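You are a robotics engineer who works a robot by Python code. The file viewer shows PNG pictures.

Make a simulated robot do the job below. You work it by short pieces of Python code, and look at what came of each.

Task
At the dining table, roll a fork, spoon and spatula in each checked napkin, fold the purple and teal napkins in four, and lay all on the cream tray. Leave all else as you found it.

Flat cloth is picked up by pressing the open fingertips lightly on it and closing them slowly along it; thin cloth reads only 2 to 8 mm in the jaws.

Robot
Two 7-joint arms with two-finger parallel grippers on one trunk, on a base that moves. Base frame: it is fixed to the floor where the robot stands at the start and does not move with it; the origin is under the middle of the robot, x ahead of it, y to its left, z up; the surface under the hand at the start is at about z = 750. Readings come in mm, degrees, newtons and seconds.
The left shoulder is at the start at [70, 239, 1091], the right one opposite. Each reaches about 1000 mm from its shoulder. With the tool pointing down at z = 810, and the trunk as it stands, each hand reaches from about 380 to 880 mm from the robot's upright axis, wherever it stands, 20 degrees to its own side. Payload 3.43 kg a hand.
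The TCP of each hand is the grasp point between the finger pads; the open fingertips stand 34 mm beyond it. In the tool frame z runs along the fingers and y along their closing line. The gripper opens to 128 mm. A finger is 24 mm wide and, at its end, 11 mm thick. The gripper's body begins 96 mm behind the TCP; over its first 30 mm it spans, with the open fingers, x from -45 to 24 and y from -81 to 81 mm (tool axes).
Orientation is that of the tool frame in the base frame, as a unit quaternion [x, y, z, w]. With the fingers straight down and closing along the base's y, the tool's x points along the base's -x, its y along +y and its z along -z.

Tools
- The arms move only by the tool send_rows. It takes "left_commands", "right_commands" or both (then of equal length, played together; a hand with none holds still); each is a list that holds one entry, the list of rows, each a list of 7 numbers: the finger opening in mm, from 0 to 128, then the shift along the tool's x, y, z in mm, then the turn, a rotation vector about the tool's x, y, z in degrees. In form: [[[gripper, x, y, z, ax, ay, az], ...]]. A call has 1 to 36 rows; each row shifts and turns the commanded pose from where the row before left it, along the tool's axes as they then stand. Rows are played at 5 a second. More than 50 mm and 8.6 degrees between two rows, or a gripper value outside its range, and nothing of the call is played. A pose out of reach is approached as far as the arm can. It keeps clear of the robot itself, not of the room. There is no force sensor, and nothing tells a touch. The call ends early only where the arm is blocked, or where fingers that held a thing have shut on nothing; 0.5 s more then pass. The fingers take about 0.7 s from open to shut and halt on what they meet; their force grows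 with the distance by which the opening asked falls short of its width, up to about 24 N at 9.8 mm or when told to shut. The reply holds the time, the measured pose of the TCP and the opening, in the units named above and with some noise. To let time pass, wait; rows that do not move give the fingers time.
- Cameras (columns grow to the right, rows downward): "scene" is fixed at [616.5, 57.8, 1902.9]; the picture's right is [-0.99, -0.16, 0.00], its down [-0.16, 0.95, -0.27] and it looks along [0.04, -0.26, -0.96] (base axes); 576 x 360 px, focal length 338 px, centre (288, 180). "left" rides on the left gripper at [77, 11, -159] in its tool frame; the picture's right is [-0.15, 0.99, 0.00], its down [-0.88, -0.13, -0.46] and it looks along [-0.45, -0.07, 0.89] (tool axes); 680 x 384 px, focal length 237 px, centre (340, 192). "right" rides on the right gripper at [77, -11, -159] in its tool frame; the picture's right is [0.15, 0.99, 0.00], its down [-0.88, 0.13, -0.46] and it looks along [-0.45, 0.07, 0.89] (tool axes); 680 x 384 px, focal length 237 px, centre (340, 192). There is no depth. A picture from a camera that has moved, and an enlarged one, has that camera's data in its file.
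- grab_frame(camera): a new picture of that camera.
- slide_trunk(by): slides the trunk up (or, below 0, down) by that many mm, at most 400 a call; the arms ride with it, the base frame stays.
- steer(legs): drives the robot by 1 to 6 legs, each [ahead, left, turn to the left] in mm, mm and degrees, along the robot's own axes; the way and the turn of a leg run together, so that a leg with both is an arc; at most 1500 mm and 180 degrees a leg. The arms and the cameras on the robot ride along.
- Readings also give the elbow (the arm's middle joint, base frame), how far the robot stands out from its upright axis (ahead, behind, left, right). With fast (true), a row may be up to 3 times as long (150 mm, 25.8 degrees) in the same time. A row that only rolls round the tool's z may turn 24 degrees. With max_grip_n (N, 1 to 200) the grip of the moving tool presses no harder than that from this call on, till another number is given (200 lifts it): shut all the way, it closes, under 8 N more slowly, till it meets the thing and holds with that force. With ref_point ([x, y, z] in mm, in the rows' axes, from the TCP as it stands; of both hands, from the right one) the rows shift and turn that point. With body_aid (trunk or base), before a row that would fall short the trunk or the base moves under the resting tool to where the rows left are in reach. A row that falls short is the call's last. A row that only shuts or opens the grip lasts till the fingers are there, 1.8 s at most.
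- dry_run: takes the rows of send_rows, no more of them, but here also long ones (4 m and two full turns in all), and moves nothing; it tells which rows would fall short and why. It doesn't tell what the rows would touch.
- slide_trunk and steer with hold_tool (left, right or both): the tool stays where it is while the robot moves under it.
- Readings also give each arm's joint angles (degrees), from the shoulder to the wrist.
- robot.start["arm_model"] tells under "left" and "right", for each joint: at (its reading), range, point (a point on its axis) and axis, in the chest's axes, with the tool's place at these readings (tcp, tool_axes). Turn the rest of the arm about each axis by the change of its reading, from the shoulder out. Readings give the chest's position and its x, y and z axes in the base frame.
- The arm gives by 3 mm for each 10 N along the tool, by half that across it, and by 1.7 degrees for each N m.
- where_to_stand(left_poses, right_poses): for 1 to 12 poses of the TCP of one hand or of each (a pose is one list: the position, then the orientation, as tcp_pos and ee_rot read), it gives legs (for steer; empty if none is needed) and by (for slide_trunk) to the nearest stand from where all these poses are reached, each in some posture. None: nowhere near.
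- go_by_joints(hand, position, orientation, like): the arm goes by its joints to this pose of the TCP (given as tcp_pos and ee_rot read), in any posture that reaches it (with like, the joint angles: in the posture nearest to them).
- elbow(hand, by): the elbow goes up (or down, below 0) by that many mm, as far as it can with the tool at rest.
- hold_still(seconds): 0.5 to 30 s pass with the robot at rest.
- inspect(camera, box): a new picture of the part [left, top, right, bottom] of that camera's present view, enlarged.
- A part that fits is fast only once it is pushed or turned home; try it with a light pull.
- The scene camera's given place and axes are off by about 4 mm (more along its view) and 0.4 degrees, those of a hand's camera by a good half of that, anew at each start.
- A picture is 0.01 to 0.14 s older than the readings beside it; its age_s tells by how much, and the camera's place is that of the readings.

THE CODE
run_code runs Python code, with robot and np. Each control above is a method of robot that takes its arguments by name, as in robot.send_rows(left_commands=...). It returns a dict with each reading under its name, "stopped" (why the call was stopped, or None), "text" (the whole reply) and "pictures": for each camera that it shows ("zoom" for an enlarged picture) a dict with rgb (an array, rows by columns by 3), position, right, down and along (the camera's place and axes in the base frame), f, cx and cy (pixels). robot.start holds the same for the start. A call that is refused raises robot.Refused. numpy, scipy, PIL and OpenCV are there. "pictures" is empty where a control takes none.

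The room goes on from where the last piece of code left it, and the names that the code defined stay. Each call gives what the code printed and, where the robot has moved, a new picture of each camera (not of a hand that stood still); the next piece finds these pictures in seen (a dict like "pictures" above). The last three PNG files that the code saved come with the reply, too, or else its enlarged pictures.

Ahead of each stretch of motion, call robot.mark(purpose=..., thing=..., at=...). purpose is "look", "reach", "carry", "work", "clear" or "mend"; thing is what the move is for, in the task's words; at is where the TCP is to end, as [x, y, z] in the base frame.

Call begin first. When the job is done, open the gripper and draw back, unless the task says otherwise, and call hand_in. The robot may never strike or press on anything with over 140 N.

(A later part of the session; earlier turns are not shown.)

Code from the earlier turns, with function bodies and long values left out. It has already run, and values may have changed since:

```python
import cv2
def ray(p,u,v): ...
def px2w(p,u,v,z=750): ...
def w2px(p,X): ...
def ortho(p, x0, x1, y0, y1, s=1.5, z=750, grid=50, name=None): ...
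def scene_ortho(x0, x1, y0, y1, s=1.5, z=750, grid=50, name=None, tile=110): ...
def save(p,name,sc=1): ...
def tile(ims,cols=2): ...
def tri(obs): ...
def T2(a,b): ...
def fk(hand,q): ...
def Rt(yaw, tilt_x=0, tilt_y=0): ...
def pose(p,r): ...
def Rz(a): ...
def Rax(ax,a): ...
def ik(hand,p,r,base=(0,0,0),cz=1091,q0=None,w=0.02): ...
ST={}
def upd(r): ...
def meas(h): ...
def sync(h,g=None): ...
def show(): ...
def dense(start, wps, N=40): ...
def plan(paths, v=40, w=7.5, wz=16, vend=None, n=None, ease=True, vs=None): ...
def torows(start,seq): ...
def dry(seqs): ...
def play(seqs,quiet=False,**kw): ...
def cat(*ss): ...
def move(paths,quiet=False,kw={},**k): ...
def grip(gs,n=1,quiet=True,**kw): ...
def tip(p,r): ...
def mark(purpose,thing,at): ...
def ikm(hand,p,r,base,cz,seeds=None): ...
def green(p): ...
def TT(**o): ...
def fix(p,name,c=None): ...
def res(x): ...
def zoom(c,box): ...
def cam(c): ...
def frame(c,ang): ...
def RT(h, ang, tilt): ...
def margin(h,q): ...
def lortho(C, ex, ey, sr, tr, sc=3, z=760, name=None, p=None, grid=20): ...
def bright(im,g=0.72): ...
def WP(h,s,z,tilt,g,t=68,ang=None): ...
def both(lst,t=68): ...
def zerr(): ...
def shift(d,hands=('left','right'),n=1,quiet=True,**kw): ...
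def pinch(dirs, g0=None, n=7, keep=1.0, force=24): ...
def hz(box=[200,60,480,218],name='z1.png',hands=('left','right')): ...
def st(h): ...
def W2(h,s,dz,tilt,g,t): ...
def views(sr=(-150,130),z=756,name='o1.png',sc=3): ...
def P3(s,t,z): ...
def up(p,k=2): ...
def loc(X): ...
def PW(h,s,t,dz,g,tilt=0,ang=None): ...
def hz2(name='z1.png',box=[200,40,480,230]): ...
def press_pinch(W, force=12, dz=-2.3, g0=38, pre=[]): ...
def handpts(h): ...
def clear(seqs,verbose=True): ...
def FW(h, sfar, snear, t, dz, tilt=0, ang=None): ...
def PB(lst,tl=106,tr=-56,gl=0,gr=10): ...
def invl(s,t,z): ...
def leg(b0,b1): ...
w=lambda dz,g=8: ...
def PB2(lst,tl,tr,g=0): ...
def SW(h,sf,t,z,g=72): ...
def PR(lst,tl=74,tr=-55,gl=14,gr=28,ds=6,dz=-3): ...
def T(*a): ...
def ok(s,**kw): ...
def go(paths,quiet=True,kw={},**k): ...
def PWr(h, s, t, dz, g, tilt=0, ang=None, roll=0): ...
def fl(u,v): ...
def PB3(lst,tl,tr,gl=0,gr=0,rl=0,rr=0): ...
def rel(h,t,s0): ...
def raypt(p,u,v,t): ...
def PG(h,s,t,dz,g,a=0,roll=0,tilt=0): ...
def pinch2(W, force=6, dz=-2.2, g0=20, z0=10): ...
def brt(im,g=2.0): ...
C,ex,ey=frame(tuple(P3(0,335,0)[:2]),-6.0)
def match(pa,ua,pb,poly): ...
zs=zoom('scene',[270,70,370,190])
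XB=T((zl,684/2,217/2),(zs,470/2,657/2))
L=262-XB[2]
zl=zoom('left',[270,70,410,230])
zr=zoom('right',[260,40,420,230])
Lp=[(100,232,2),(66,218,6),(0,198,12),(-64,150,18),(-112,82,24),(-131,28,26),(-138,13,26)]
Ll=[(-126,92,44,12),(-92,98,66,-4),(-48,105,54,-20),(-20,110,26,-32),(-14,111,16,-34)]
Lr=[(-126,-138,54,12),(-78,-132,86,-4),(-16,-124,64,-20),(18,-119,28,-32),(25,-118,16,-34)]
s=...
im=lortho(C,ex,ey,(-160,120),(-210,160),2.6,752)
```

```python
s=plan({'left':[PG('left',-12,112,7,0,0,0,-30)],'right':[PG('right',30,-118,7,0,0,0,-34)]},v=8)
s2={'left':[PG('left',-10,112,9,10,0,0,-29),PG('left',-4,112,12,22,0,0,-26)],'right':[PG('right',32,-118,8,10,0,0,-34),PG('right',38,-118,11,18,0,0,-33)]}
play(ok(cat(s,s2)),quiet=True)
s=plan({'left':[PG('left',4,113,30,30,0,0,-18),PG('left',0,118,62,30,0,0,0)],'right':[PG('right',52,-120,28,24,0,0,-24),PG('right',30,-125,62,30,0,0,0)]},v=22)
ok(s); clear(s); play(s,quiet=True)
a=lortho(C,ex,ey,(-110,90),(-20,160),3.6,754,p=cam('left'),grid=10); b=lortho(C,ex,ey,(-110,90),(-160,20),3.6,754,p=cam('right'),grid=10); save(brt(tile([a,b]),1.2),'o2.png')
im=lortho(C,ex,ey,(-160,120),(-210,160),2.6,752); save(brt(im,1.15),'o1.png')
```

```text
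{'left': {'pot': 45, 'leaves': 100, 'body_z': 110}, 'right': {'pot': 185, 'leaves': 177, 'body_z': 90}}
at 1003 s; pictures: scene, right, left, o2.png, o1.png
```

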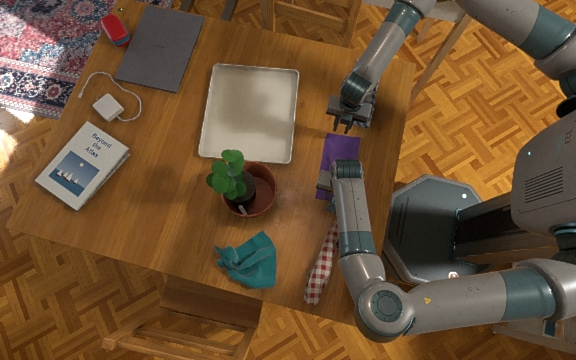

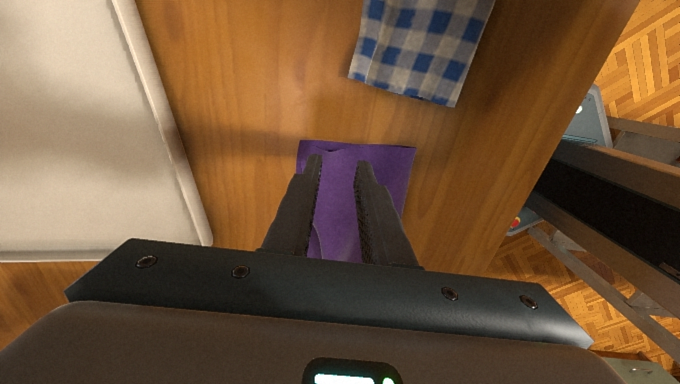

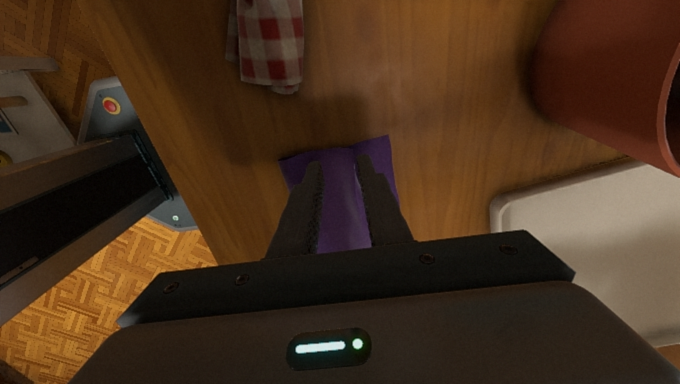

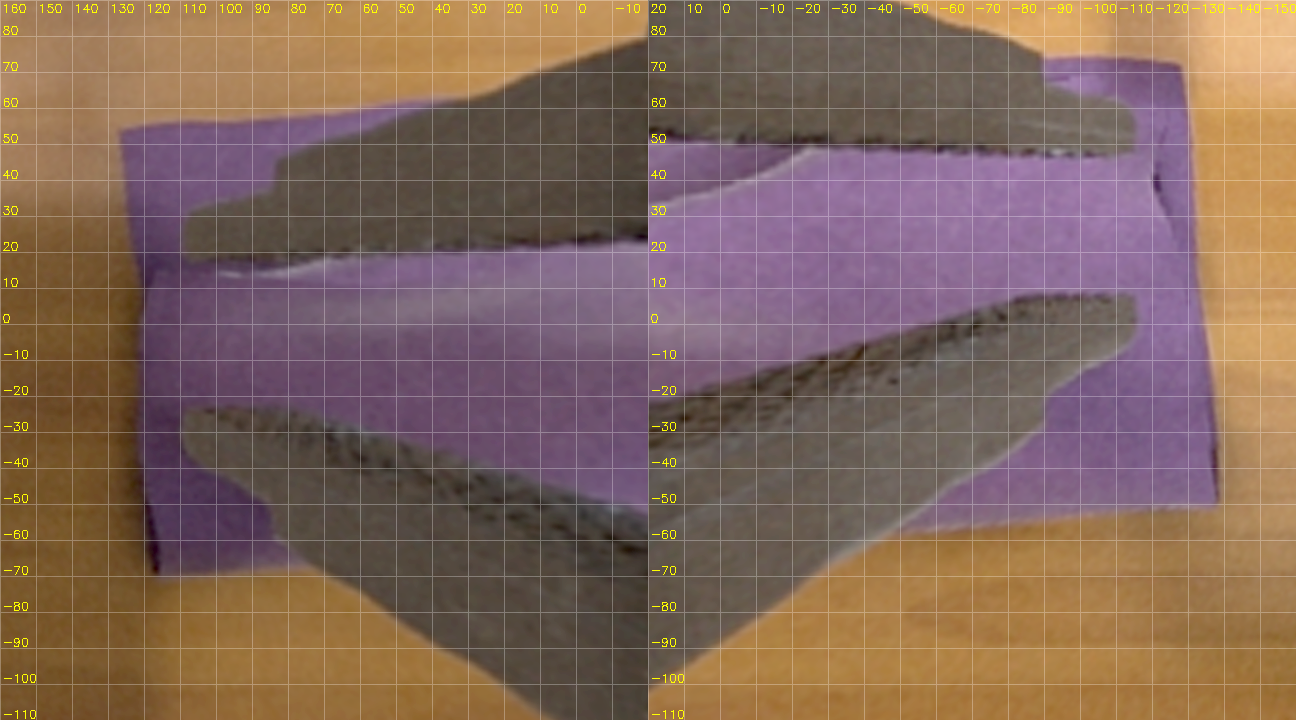

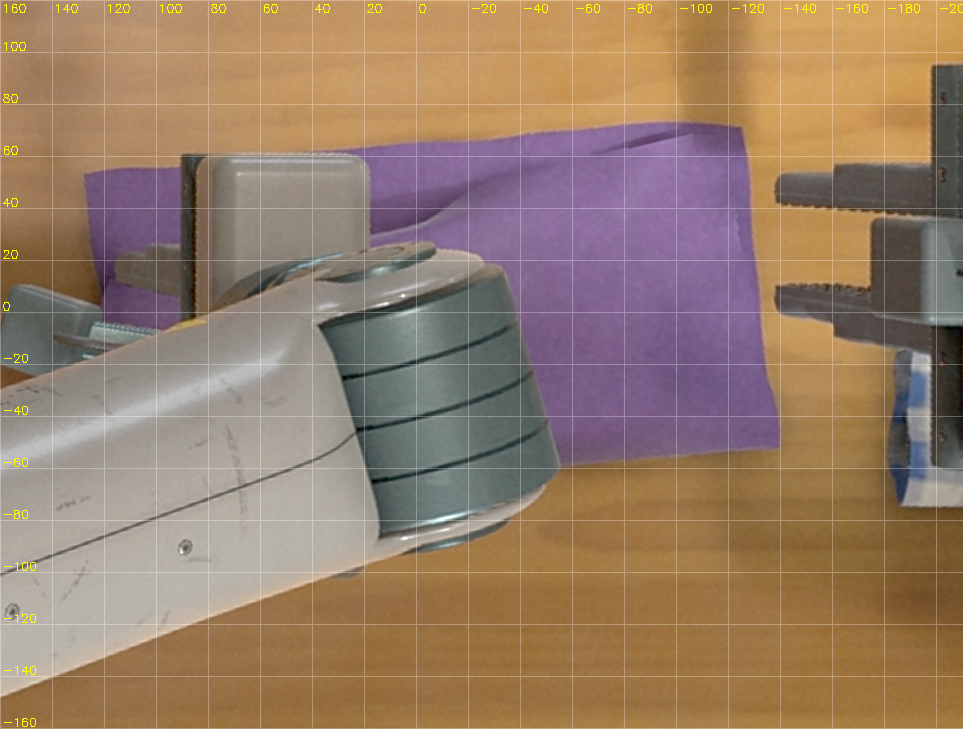

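```python
zl=zoom('left',[300,125,410,255]); save(brt(zl['rgb'],2.3),'a.png',2)
zs=zoom('scene',[312,165,362,212]); save(brt(zs['rgb'],1.9),'b.png',2)
zs2=zoom('scene',[315,128,365,172]); save(brt(zs2['rgb'],1.7),'c.png',2)
```

```text
at 1003 s; pictures: a.png, b.png, c.png
```

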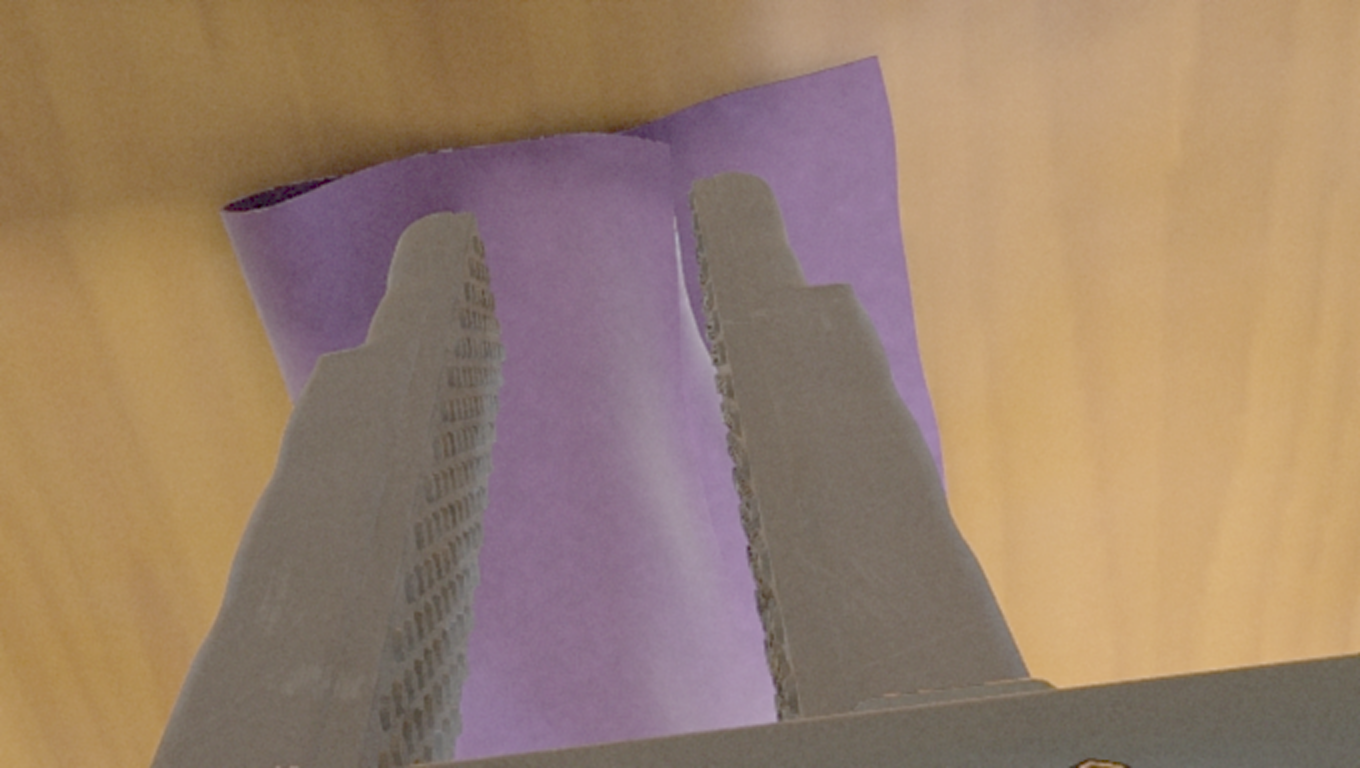

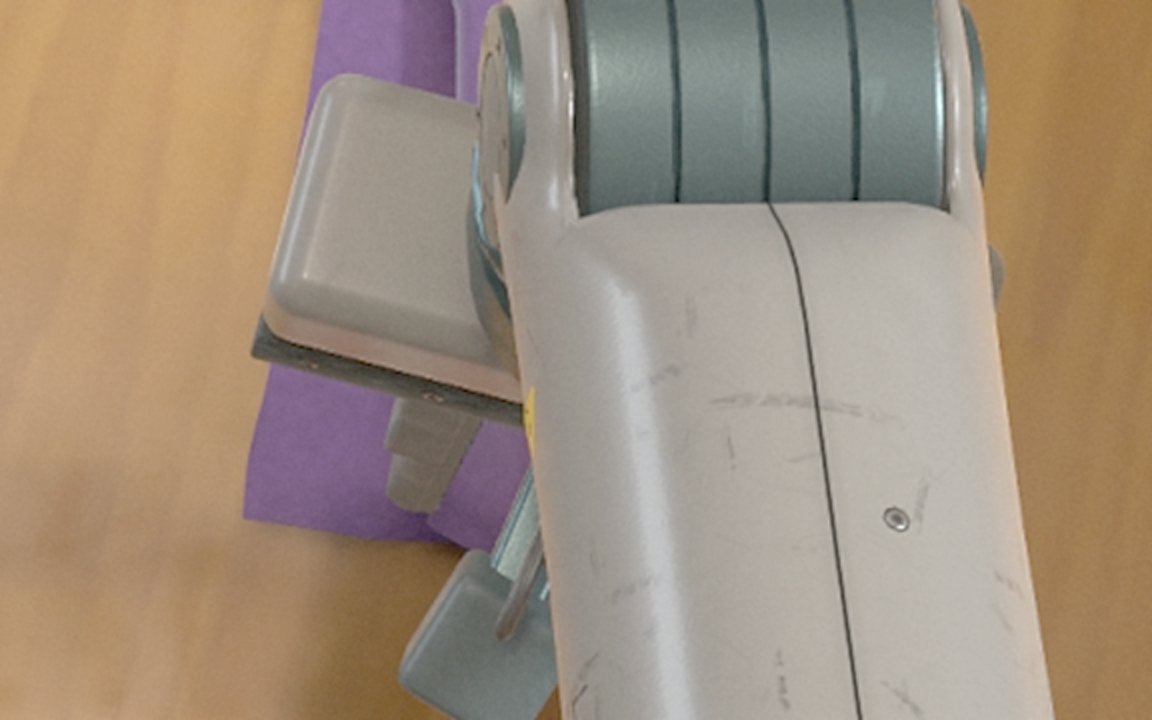

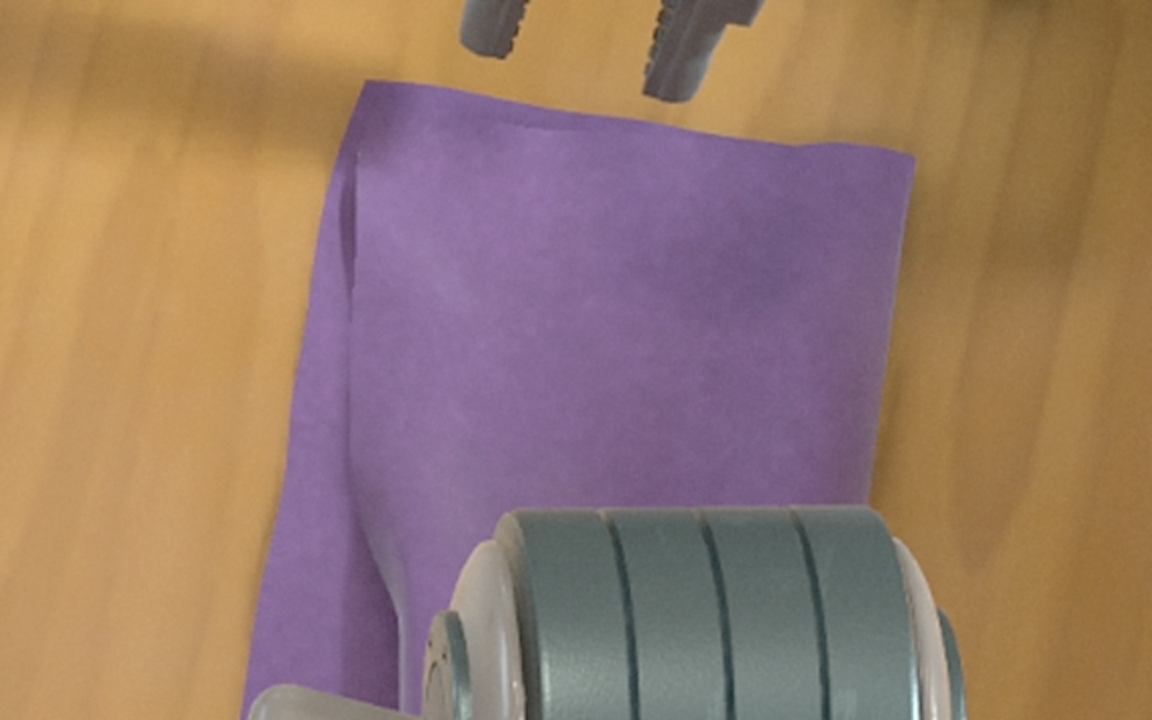

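```python
mark('look','purple napkin',P3(-10,170,850))
s=plan({'left':[PG('left',-8,150,48,60,0,-48)]},v=22); ok(s); clear(s); play(s,quiet=True)
zl2=zoom('left',[265,135,415,235]); save(brt(zl2['rgb'],2.2)[::-1,::-1],'a.png',2)
zs=zoom('scene',[312,150,372,212]); save(brt(zs['rgb'],1.9),'b.png',2)
```

```text
{'left': {'pot': 106, 'leaves': 174, 'body_z': 90}}
at 1006 s; pictures: scene, left, a.png, b.png
```

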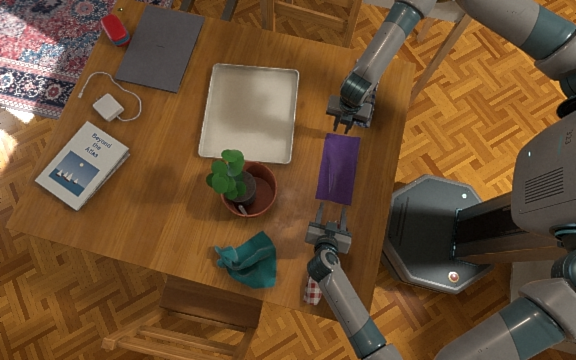

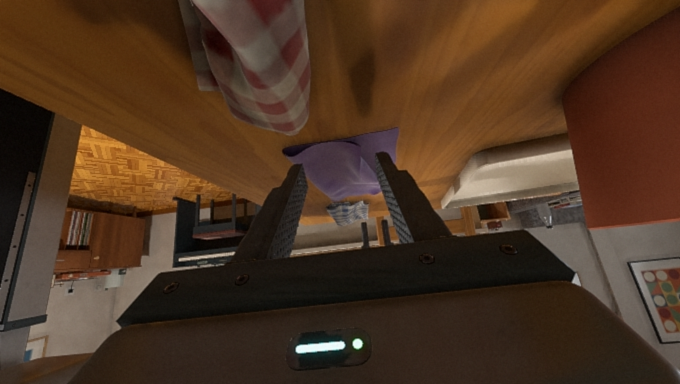

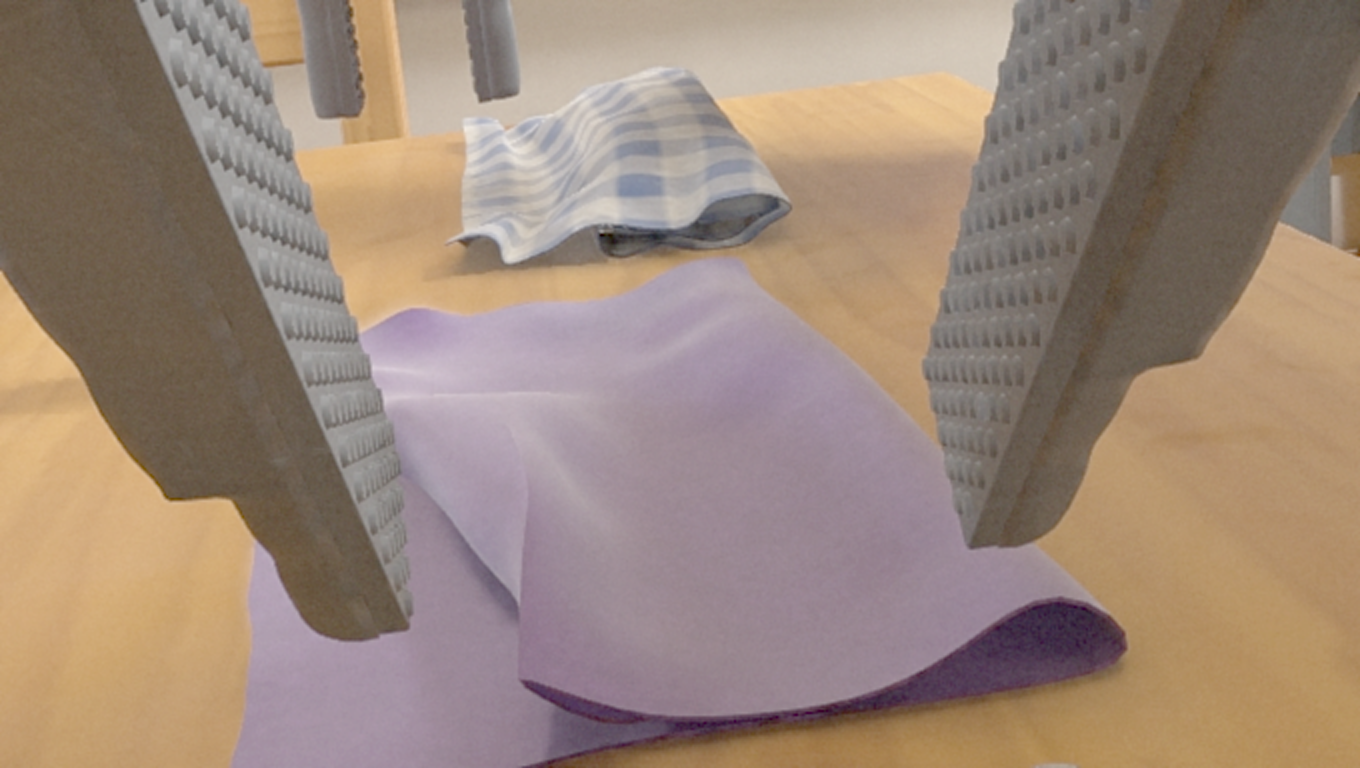

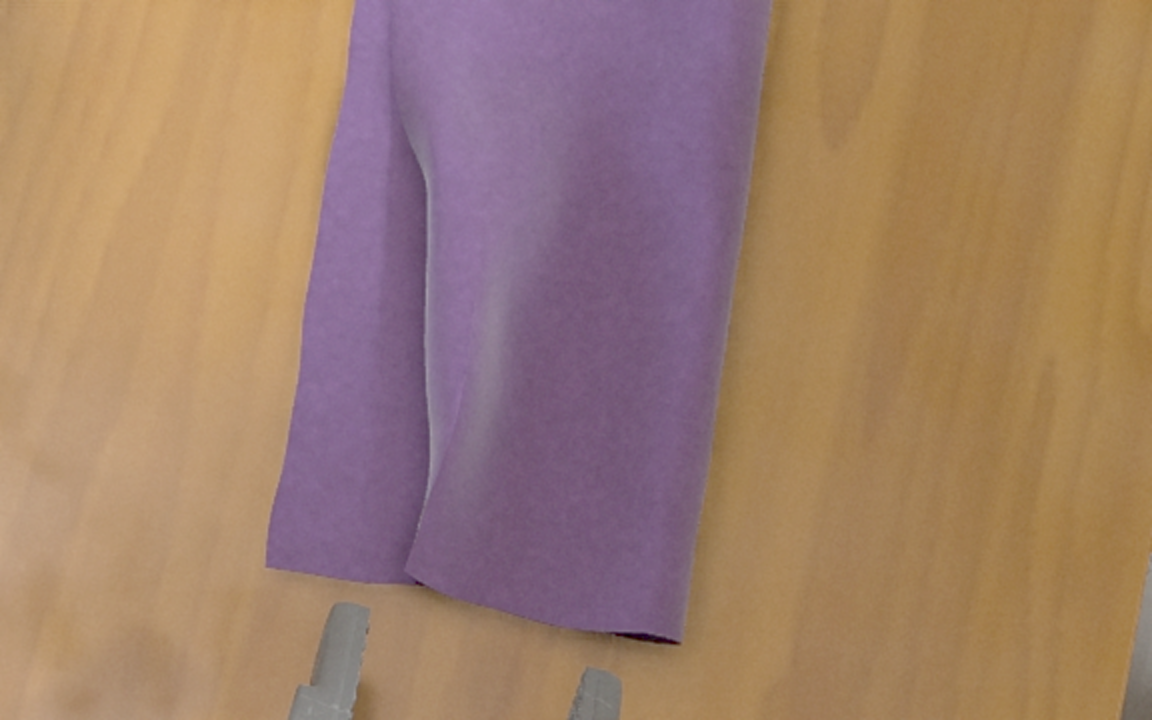

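```python
mark('mend','purple napkin',P3(6,106,788))
s=plan({'left':[PG('left',4,112,36,32,0,-12),PG('left',6,106,14,30,0,0),PG('left',6,106,3,30,0,0)]},vs=[24,16,8])
s2={'left':[(s['left'][-1][0],s['left'][-1][1],g) for g in (24,16,8,0,0)]}
play(ok(cat(s,s2)),quiet=True,max_grip_n=5); print(ST['left_opening'])
if ST['left_opening']>1.2:
    s=plan({'left':[PG('left',-8,106,36,0,0,0,4),PG('left',-60,104,76,0,0,0,12)]},v=18); ok(s); play(s,quiet=True); print(ST['left_opening'])
im=lortho(C,ex,ey,(-200,120),(-210,160),2.6,752); save(brt(im,1.15),'o1.png')
save(tile([brt(zoom(h,[200,80,480,260])['rgb'],2.0) for h in('left','right')]),'z1.png')
```

```text
2.0
2.3
at 1013 s; pictures: scene, left, o1.png, z1.png
```

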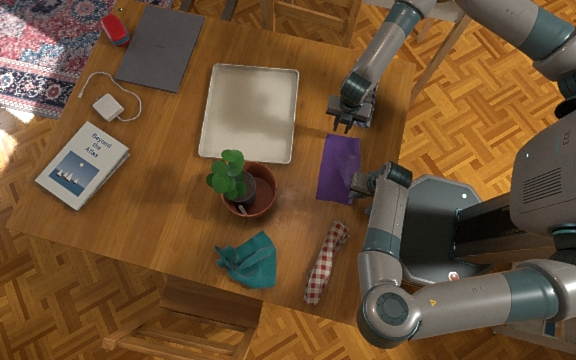

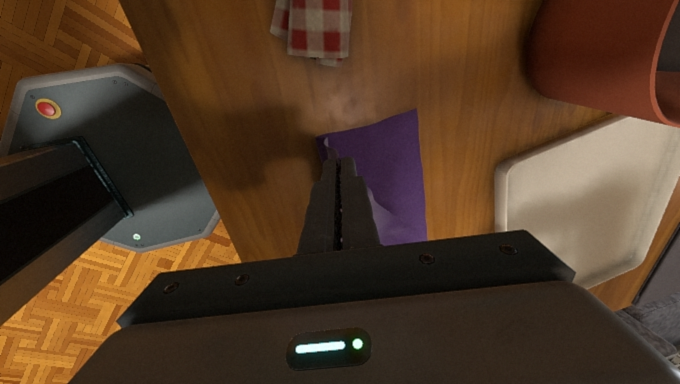

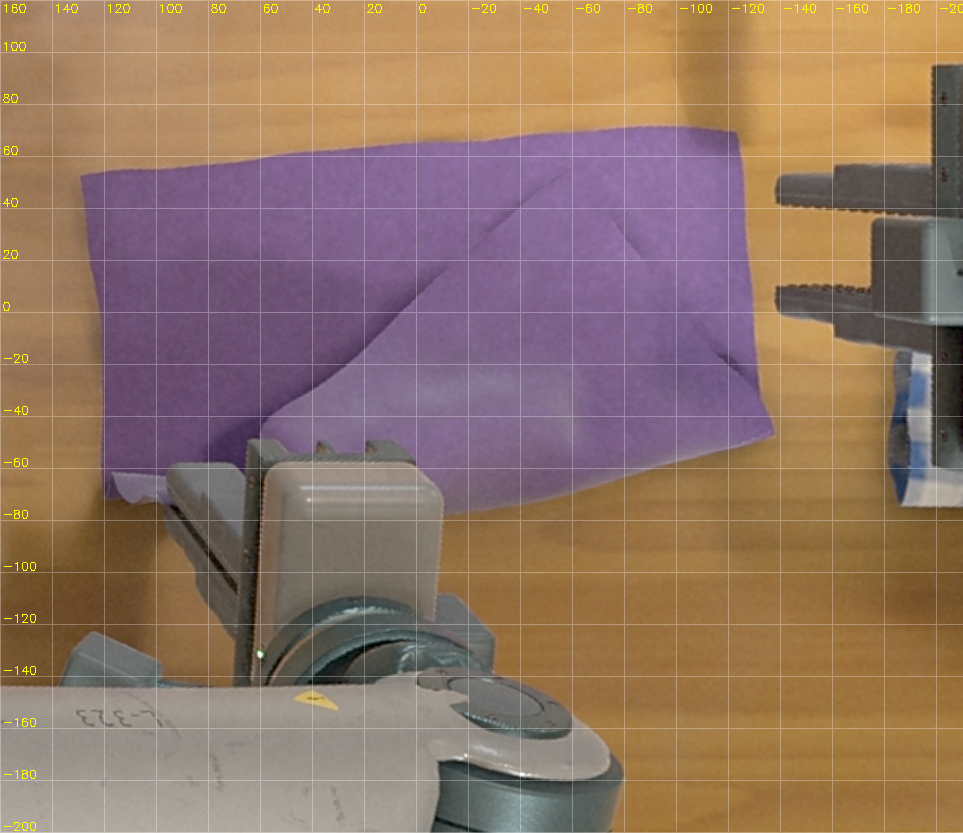

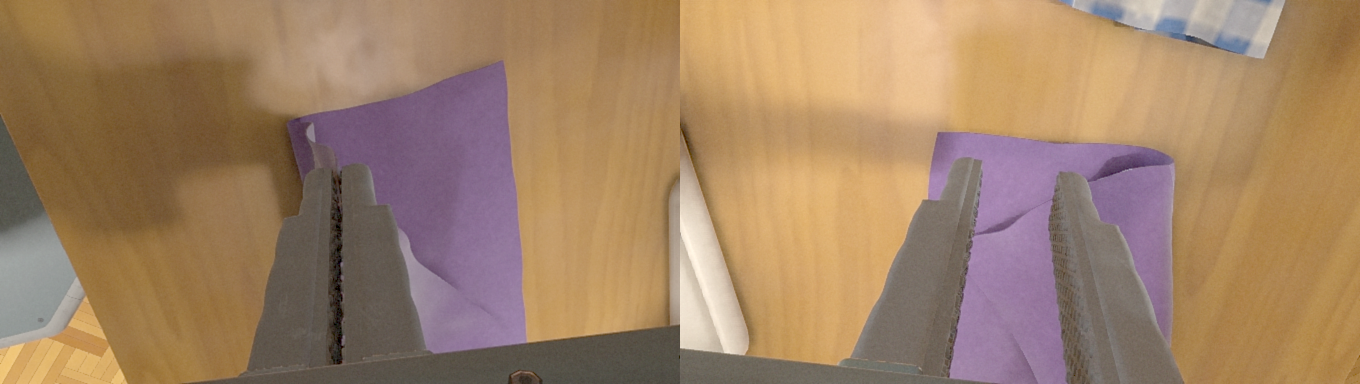

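```python
L=cam('left'); R=cam('right')
save(tile([bright(L['rgb']),bright(R['rgb'])]),'a.png',2) if False else None
save(bright(L['rgb']),'l.png',2); save(bright(R['rgb']),'r.png',2)
_=lortho(C,ex,ey,(-220,220),(-240,240),2.2,752,name='o.png')
print(ST['left_opening'],ST['right_opening'])
```

```text
Traceback (most recent call last):
  File "code298", line 4, in <module>
    _=lortho(C,ex,ey,(-220,220),(-240,240),2.2,752,name='o.png')
  File "code32", line 7, in lortho
    c=w2px(cam('scene'),P[[0,0,-1,-1],[0,-1,0,-1]]); u0,v0=c.min(0)-2; u1,v1=c.max(0)+2
           ~~~^^^^^^^^^
  File "code16", line 4, in cam
    def cam(c): return fix(robot.grab_frame(camera=c)['pictures'][c],c)
                       ~~~^^^^^^^^^^^^^^^^^^^^^^^^^^^^^^^^^^^^^^^^^^^^^
  File "code15", line 5, in fix
    M=np.stack([p['right'],p['down'],p['along']],1); M=R.from_matrix(M).as_matrix()
                                                       ^^^^^^^^^^^^^
AttributeError: 'dict' object has no attribute 'from_matrix'
at 1013 s; pictures: l.png, r.png
```

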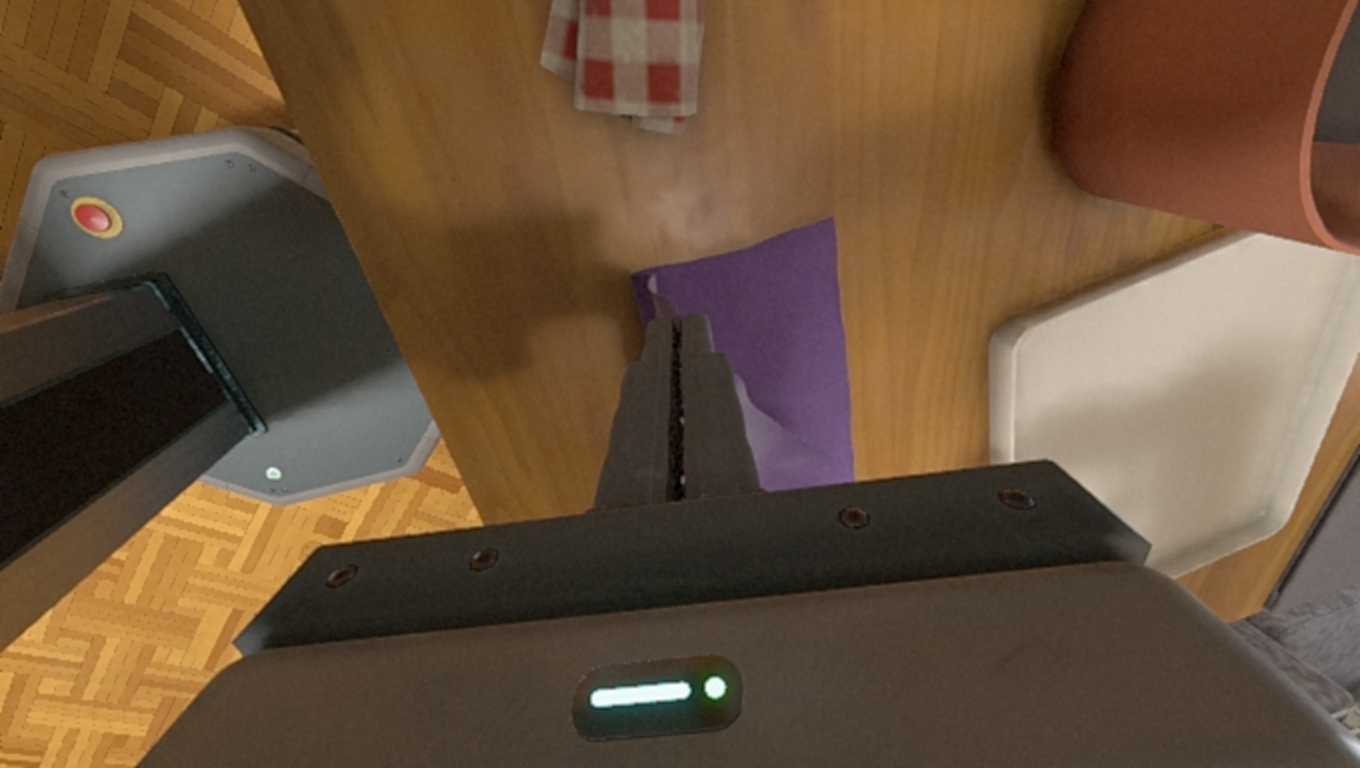

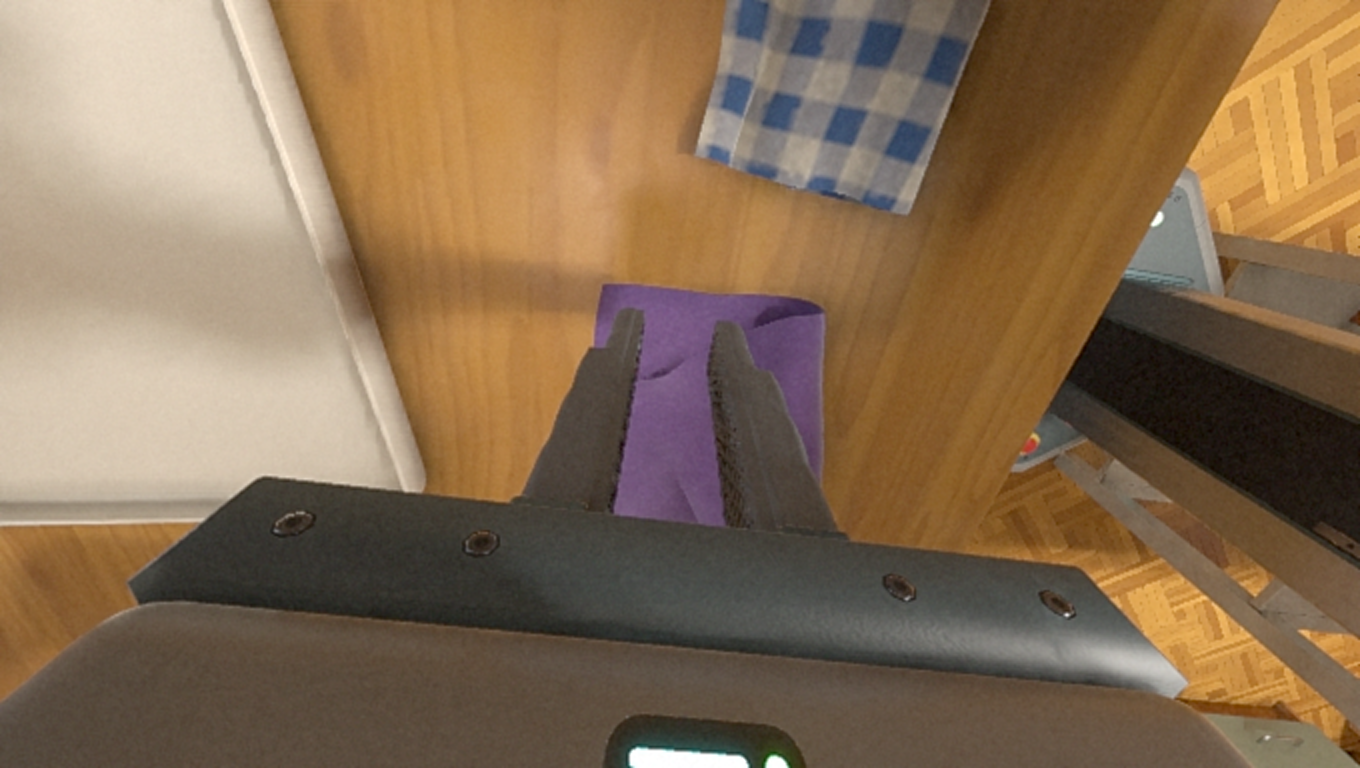

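```python
from scipy.spatial.transform import Rotation as R
_=lortho(C,ex,ey,(-220,220),(-240,240),2.2,752,name='o.png')
hz2('z1.png',[240,90,460,290])
print(ST['left_opening'],ST['right_opening'])
```

```text
2.3 28.1
at 1013 s; pictures: o.png, z1.png
```

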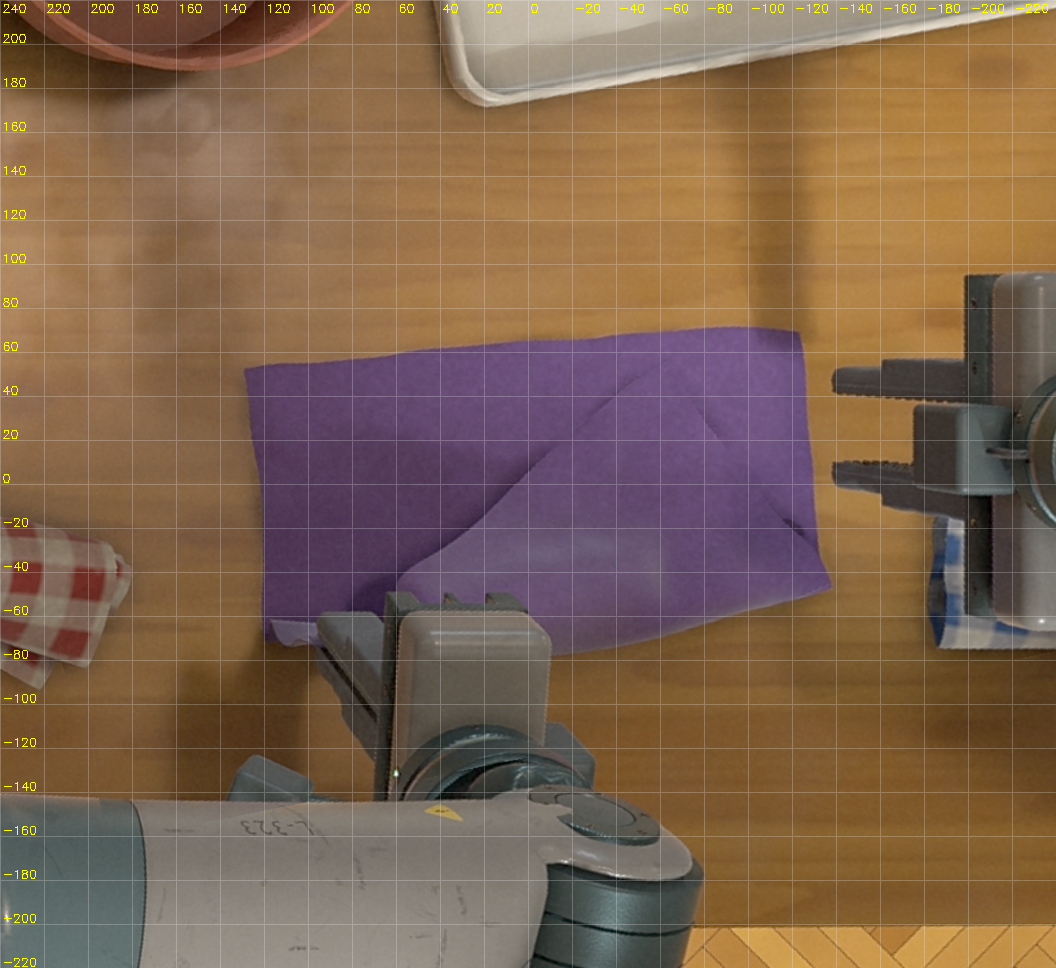

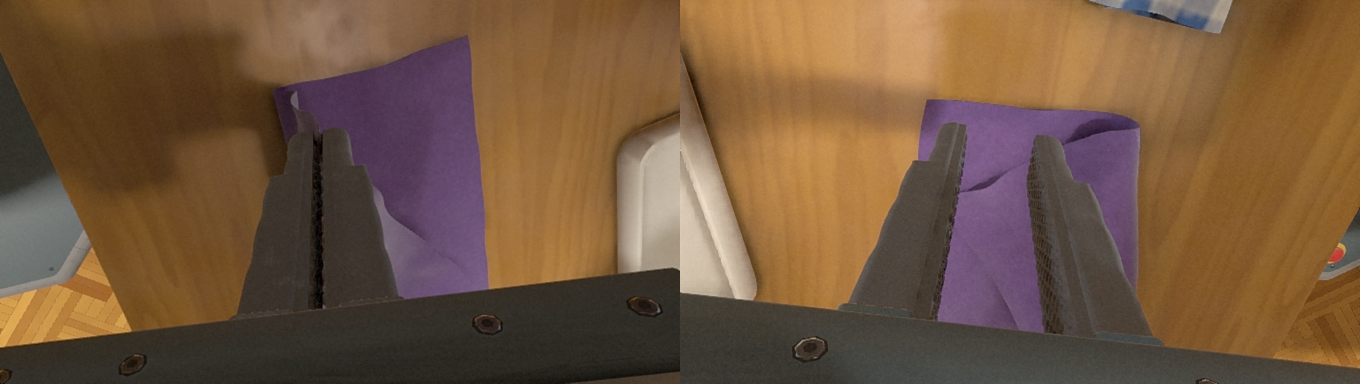

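```python
ims=[lortho(C,ex,ey,(-80,90),(-150,30),5,754,grid=0) for _ in range(4)]
im=np.mean(ims,0)
g=im.mean(2); g=cv2.GaussianBlur(g,(0,0),1.5); hp=g-cv2.GaussianBlur(g,(0,0),14)
e=np.clip(128+hp*22,0,255).astype(np.uint8); e=np.stack([e]*3,-1).copy()
for a in range(-80,91,20): cv2.putText(e,str(a),(2,int((90-a)*5)),0,0.5,(255,255,0),1); cv2.line(e,(30,int((90-a)*5)),(45,int((90-a)*5)),(255,255,0),1)
for a in range(-140,31,20): cv2.putText(e,str(a),(int((30-a)*5),14),0,0.5,(255,255,0),1); cv2.line(e,(int((30-a)*5),18),(int((30-a)*5),32),(255,255,0),1)
save(e,'e.png')
z=zoom('right',[290,130,430,240]); save(bright(z['rgb']),'z.png',2)
```

```text
at 1013 s; pictures: e.png, z.png
```

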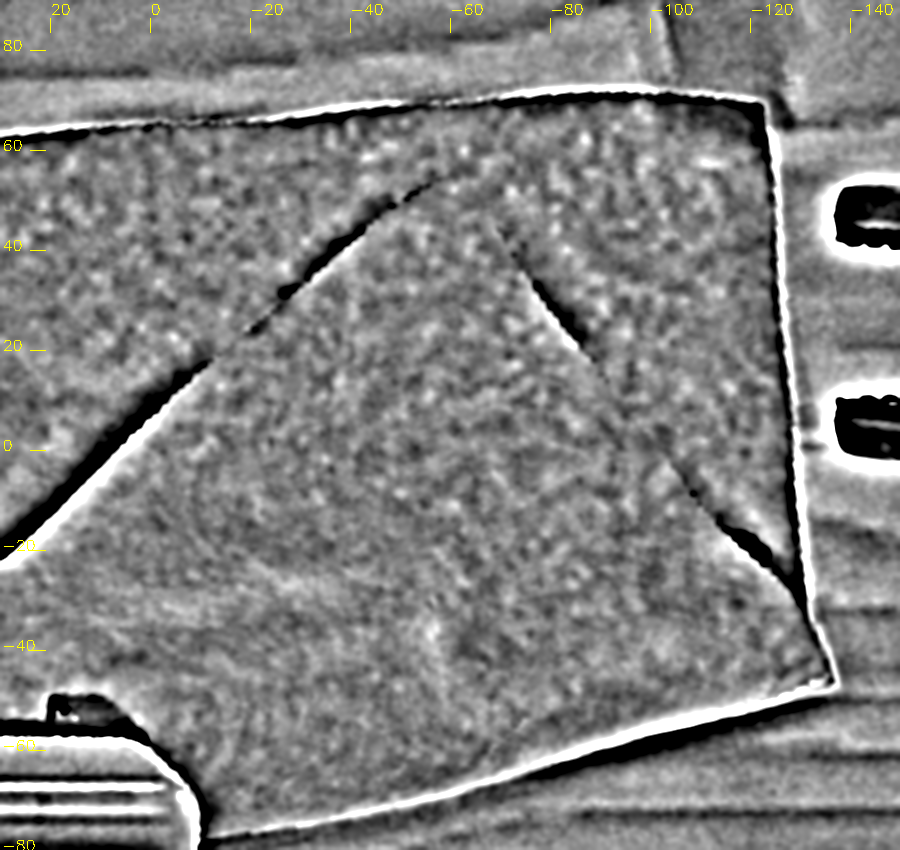

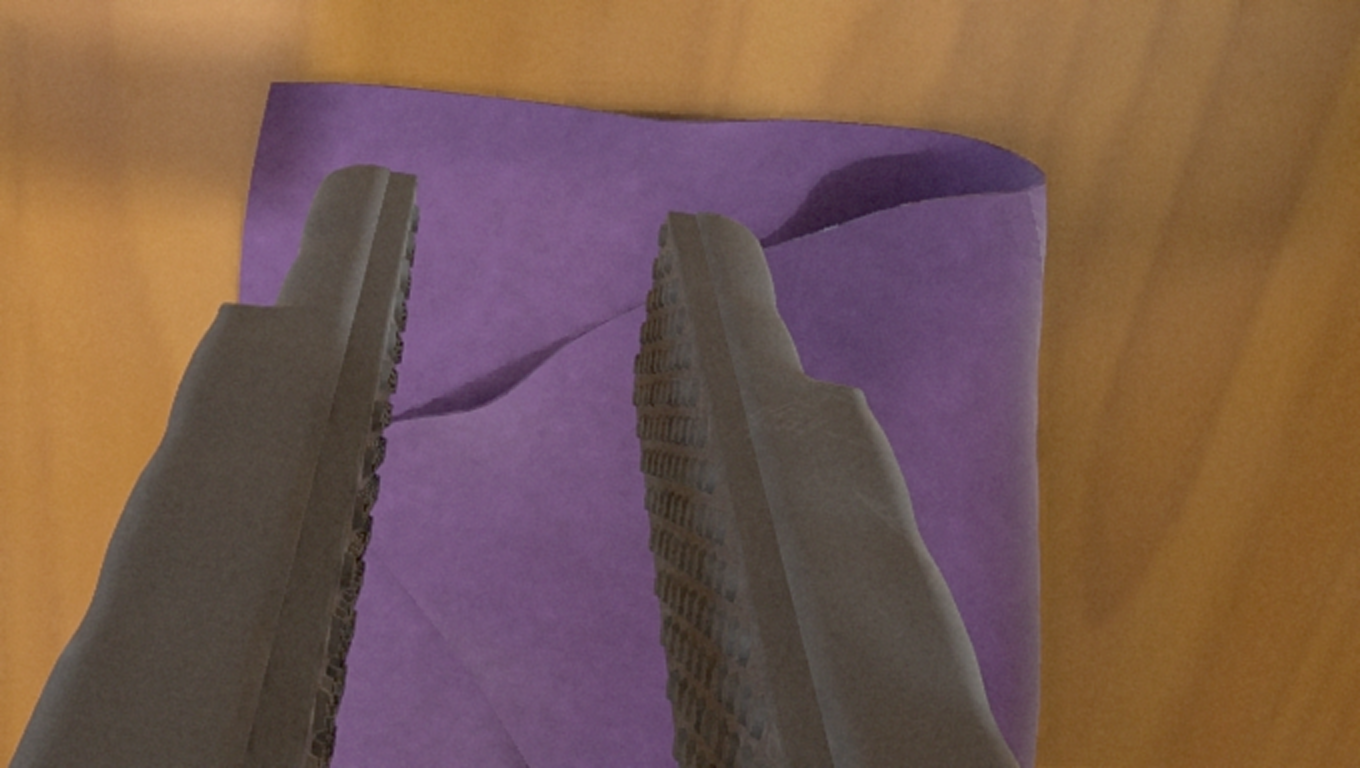

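```python
mark('mend','purple napkin',P3(20.6,-66.8,750+34))
c=(20.6,-66.8)
s=plan({'right':[PG('right',24,-85,34,38,25),PG('right',*c,10,38,37)]},v=30); clear(s); play(ok(s),quiet=True)
pinch2({'right':(*c,37,0)},force=5,dz=-0.9,g0=38,z0=6)
s=go({'right':[PG('right',14,-70,14,0,35),PG('right',4,-78,32,0,30)]},v=14)
print(ST['left_opening'],ST['right_opening'])
_=lortho(C,ex,ey,(-220,160),(-240,240),2.2,752,name='o.png')
hz2('z1.png',[200,60,480,290])
```

```text
{'right': {'pot': 170, 'leaves': 214, 'body_z': 138}}
{'left': (np.float64(826.2), np.float64(-0.6)), 'right': (np.float64(749.3), np.float64(2.0))} 2.3 2.3
2.3 2.3
at 1020 s; pictures: scene, right, o.png, z1.png
```

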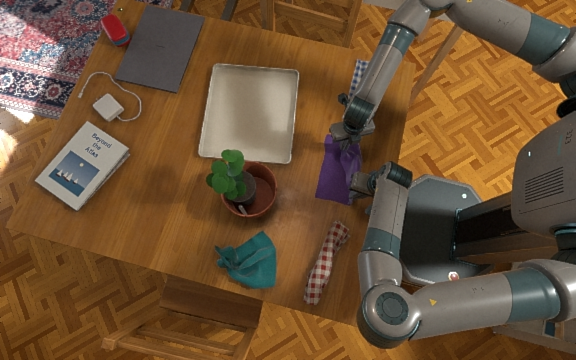

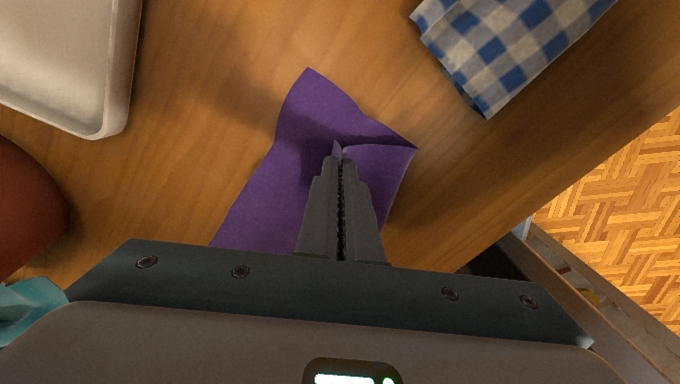

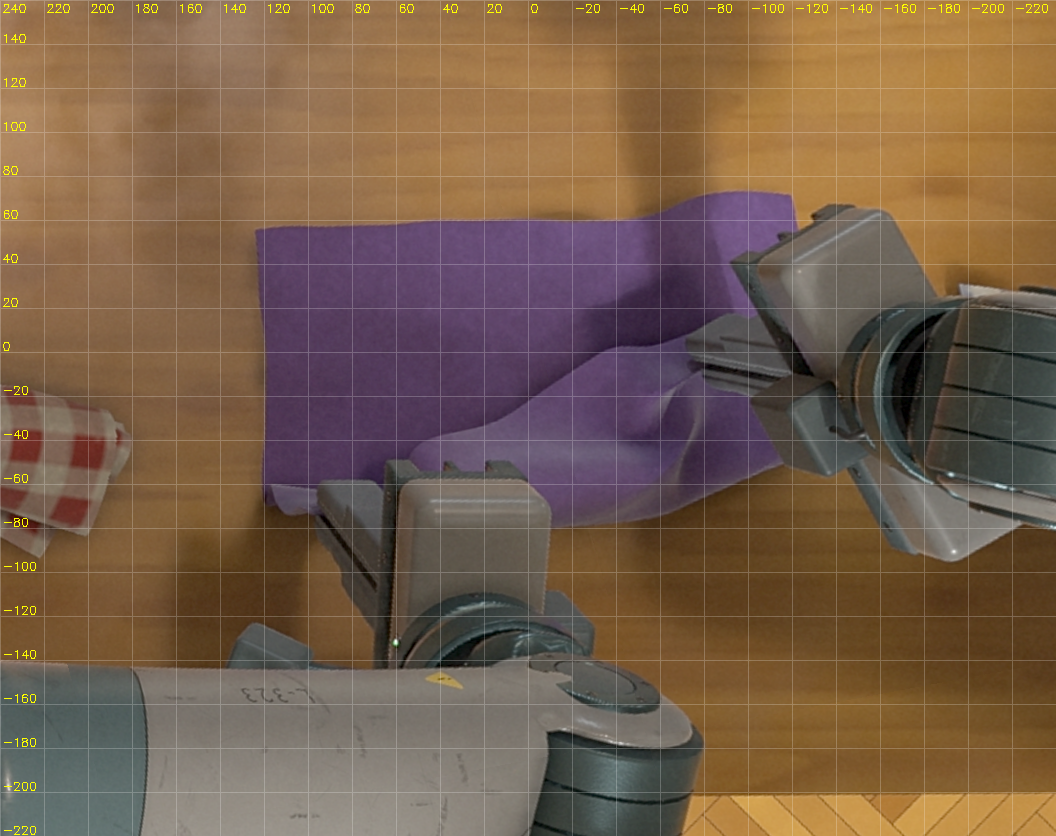

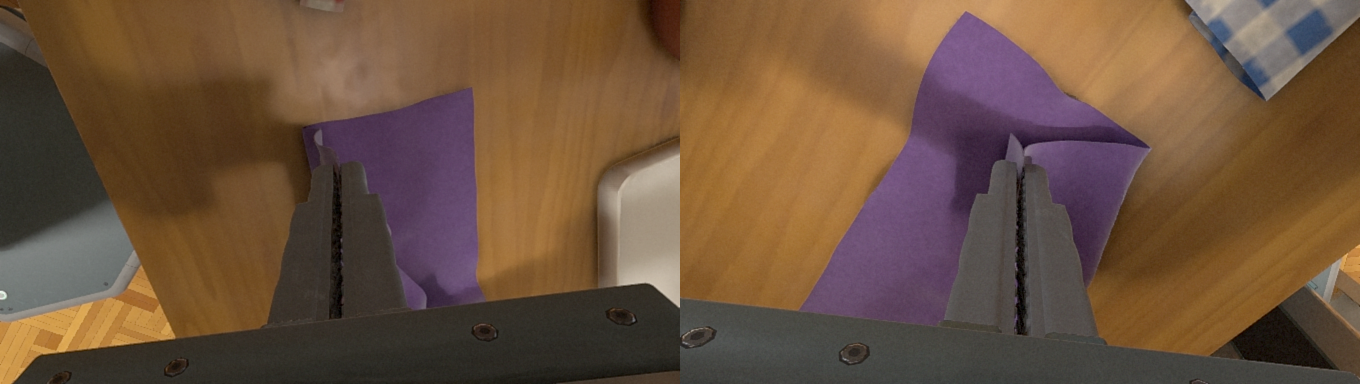

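```python
mark('mend','purple napkin',P3(-158,99,750+46))
pr=[PG('right',-22,-98,58,0,16,0,4),PG('right',-58,-113,66,0,6,0,12),PG('right',-100,-118,44,0,4,0,22),PG('right',-124,-119,14,0,4,0,26)]
pl=[PG('left',-66,104,77,0,0,0,13),PG('left',-92,103,74,0,1,0,17),PG('left',-134,101,50,0,3,0,24),PG('left',-158,99,14,0,4,0,28)]
s=plan({'left':pl,'right':pr},v=20); clear(s); play(ok(s),quiet=True)
print(ST['left_opening'],ST['right_opening'])
_=lortho(C,ex,ey,(-220,160),(-240,240),2.2,752,name='o.png')
hz2('z1.png',[200,60,480,290])
```

```text
{'left': {'pot': 213, 'leaves': 272, 'body_z': 90}, 'right': {'pot': 202, 'leaves': 242, 'body_z': 92}}
2.3 2.3
at 1023 s; pictures: scene, right, left, o.png, z1.png
```

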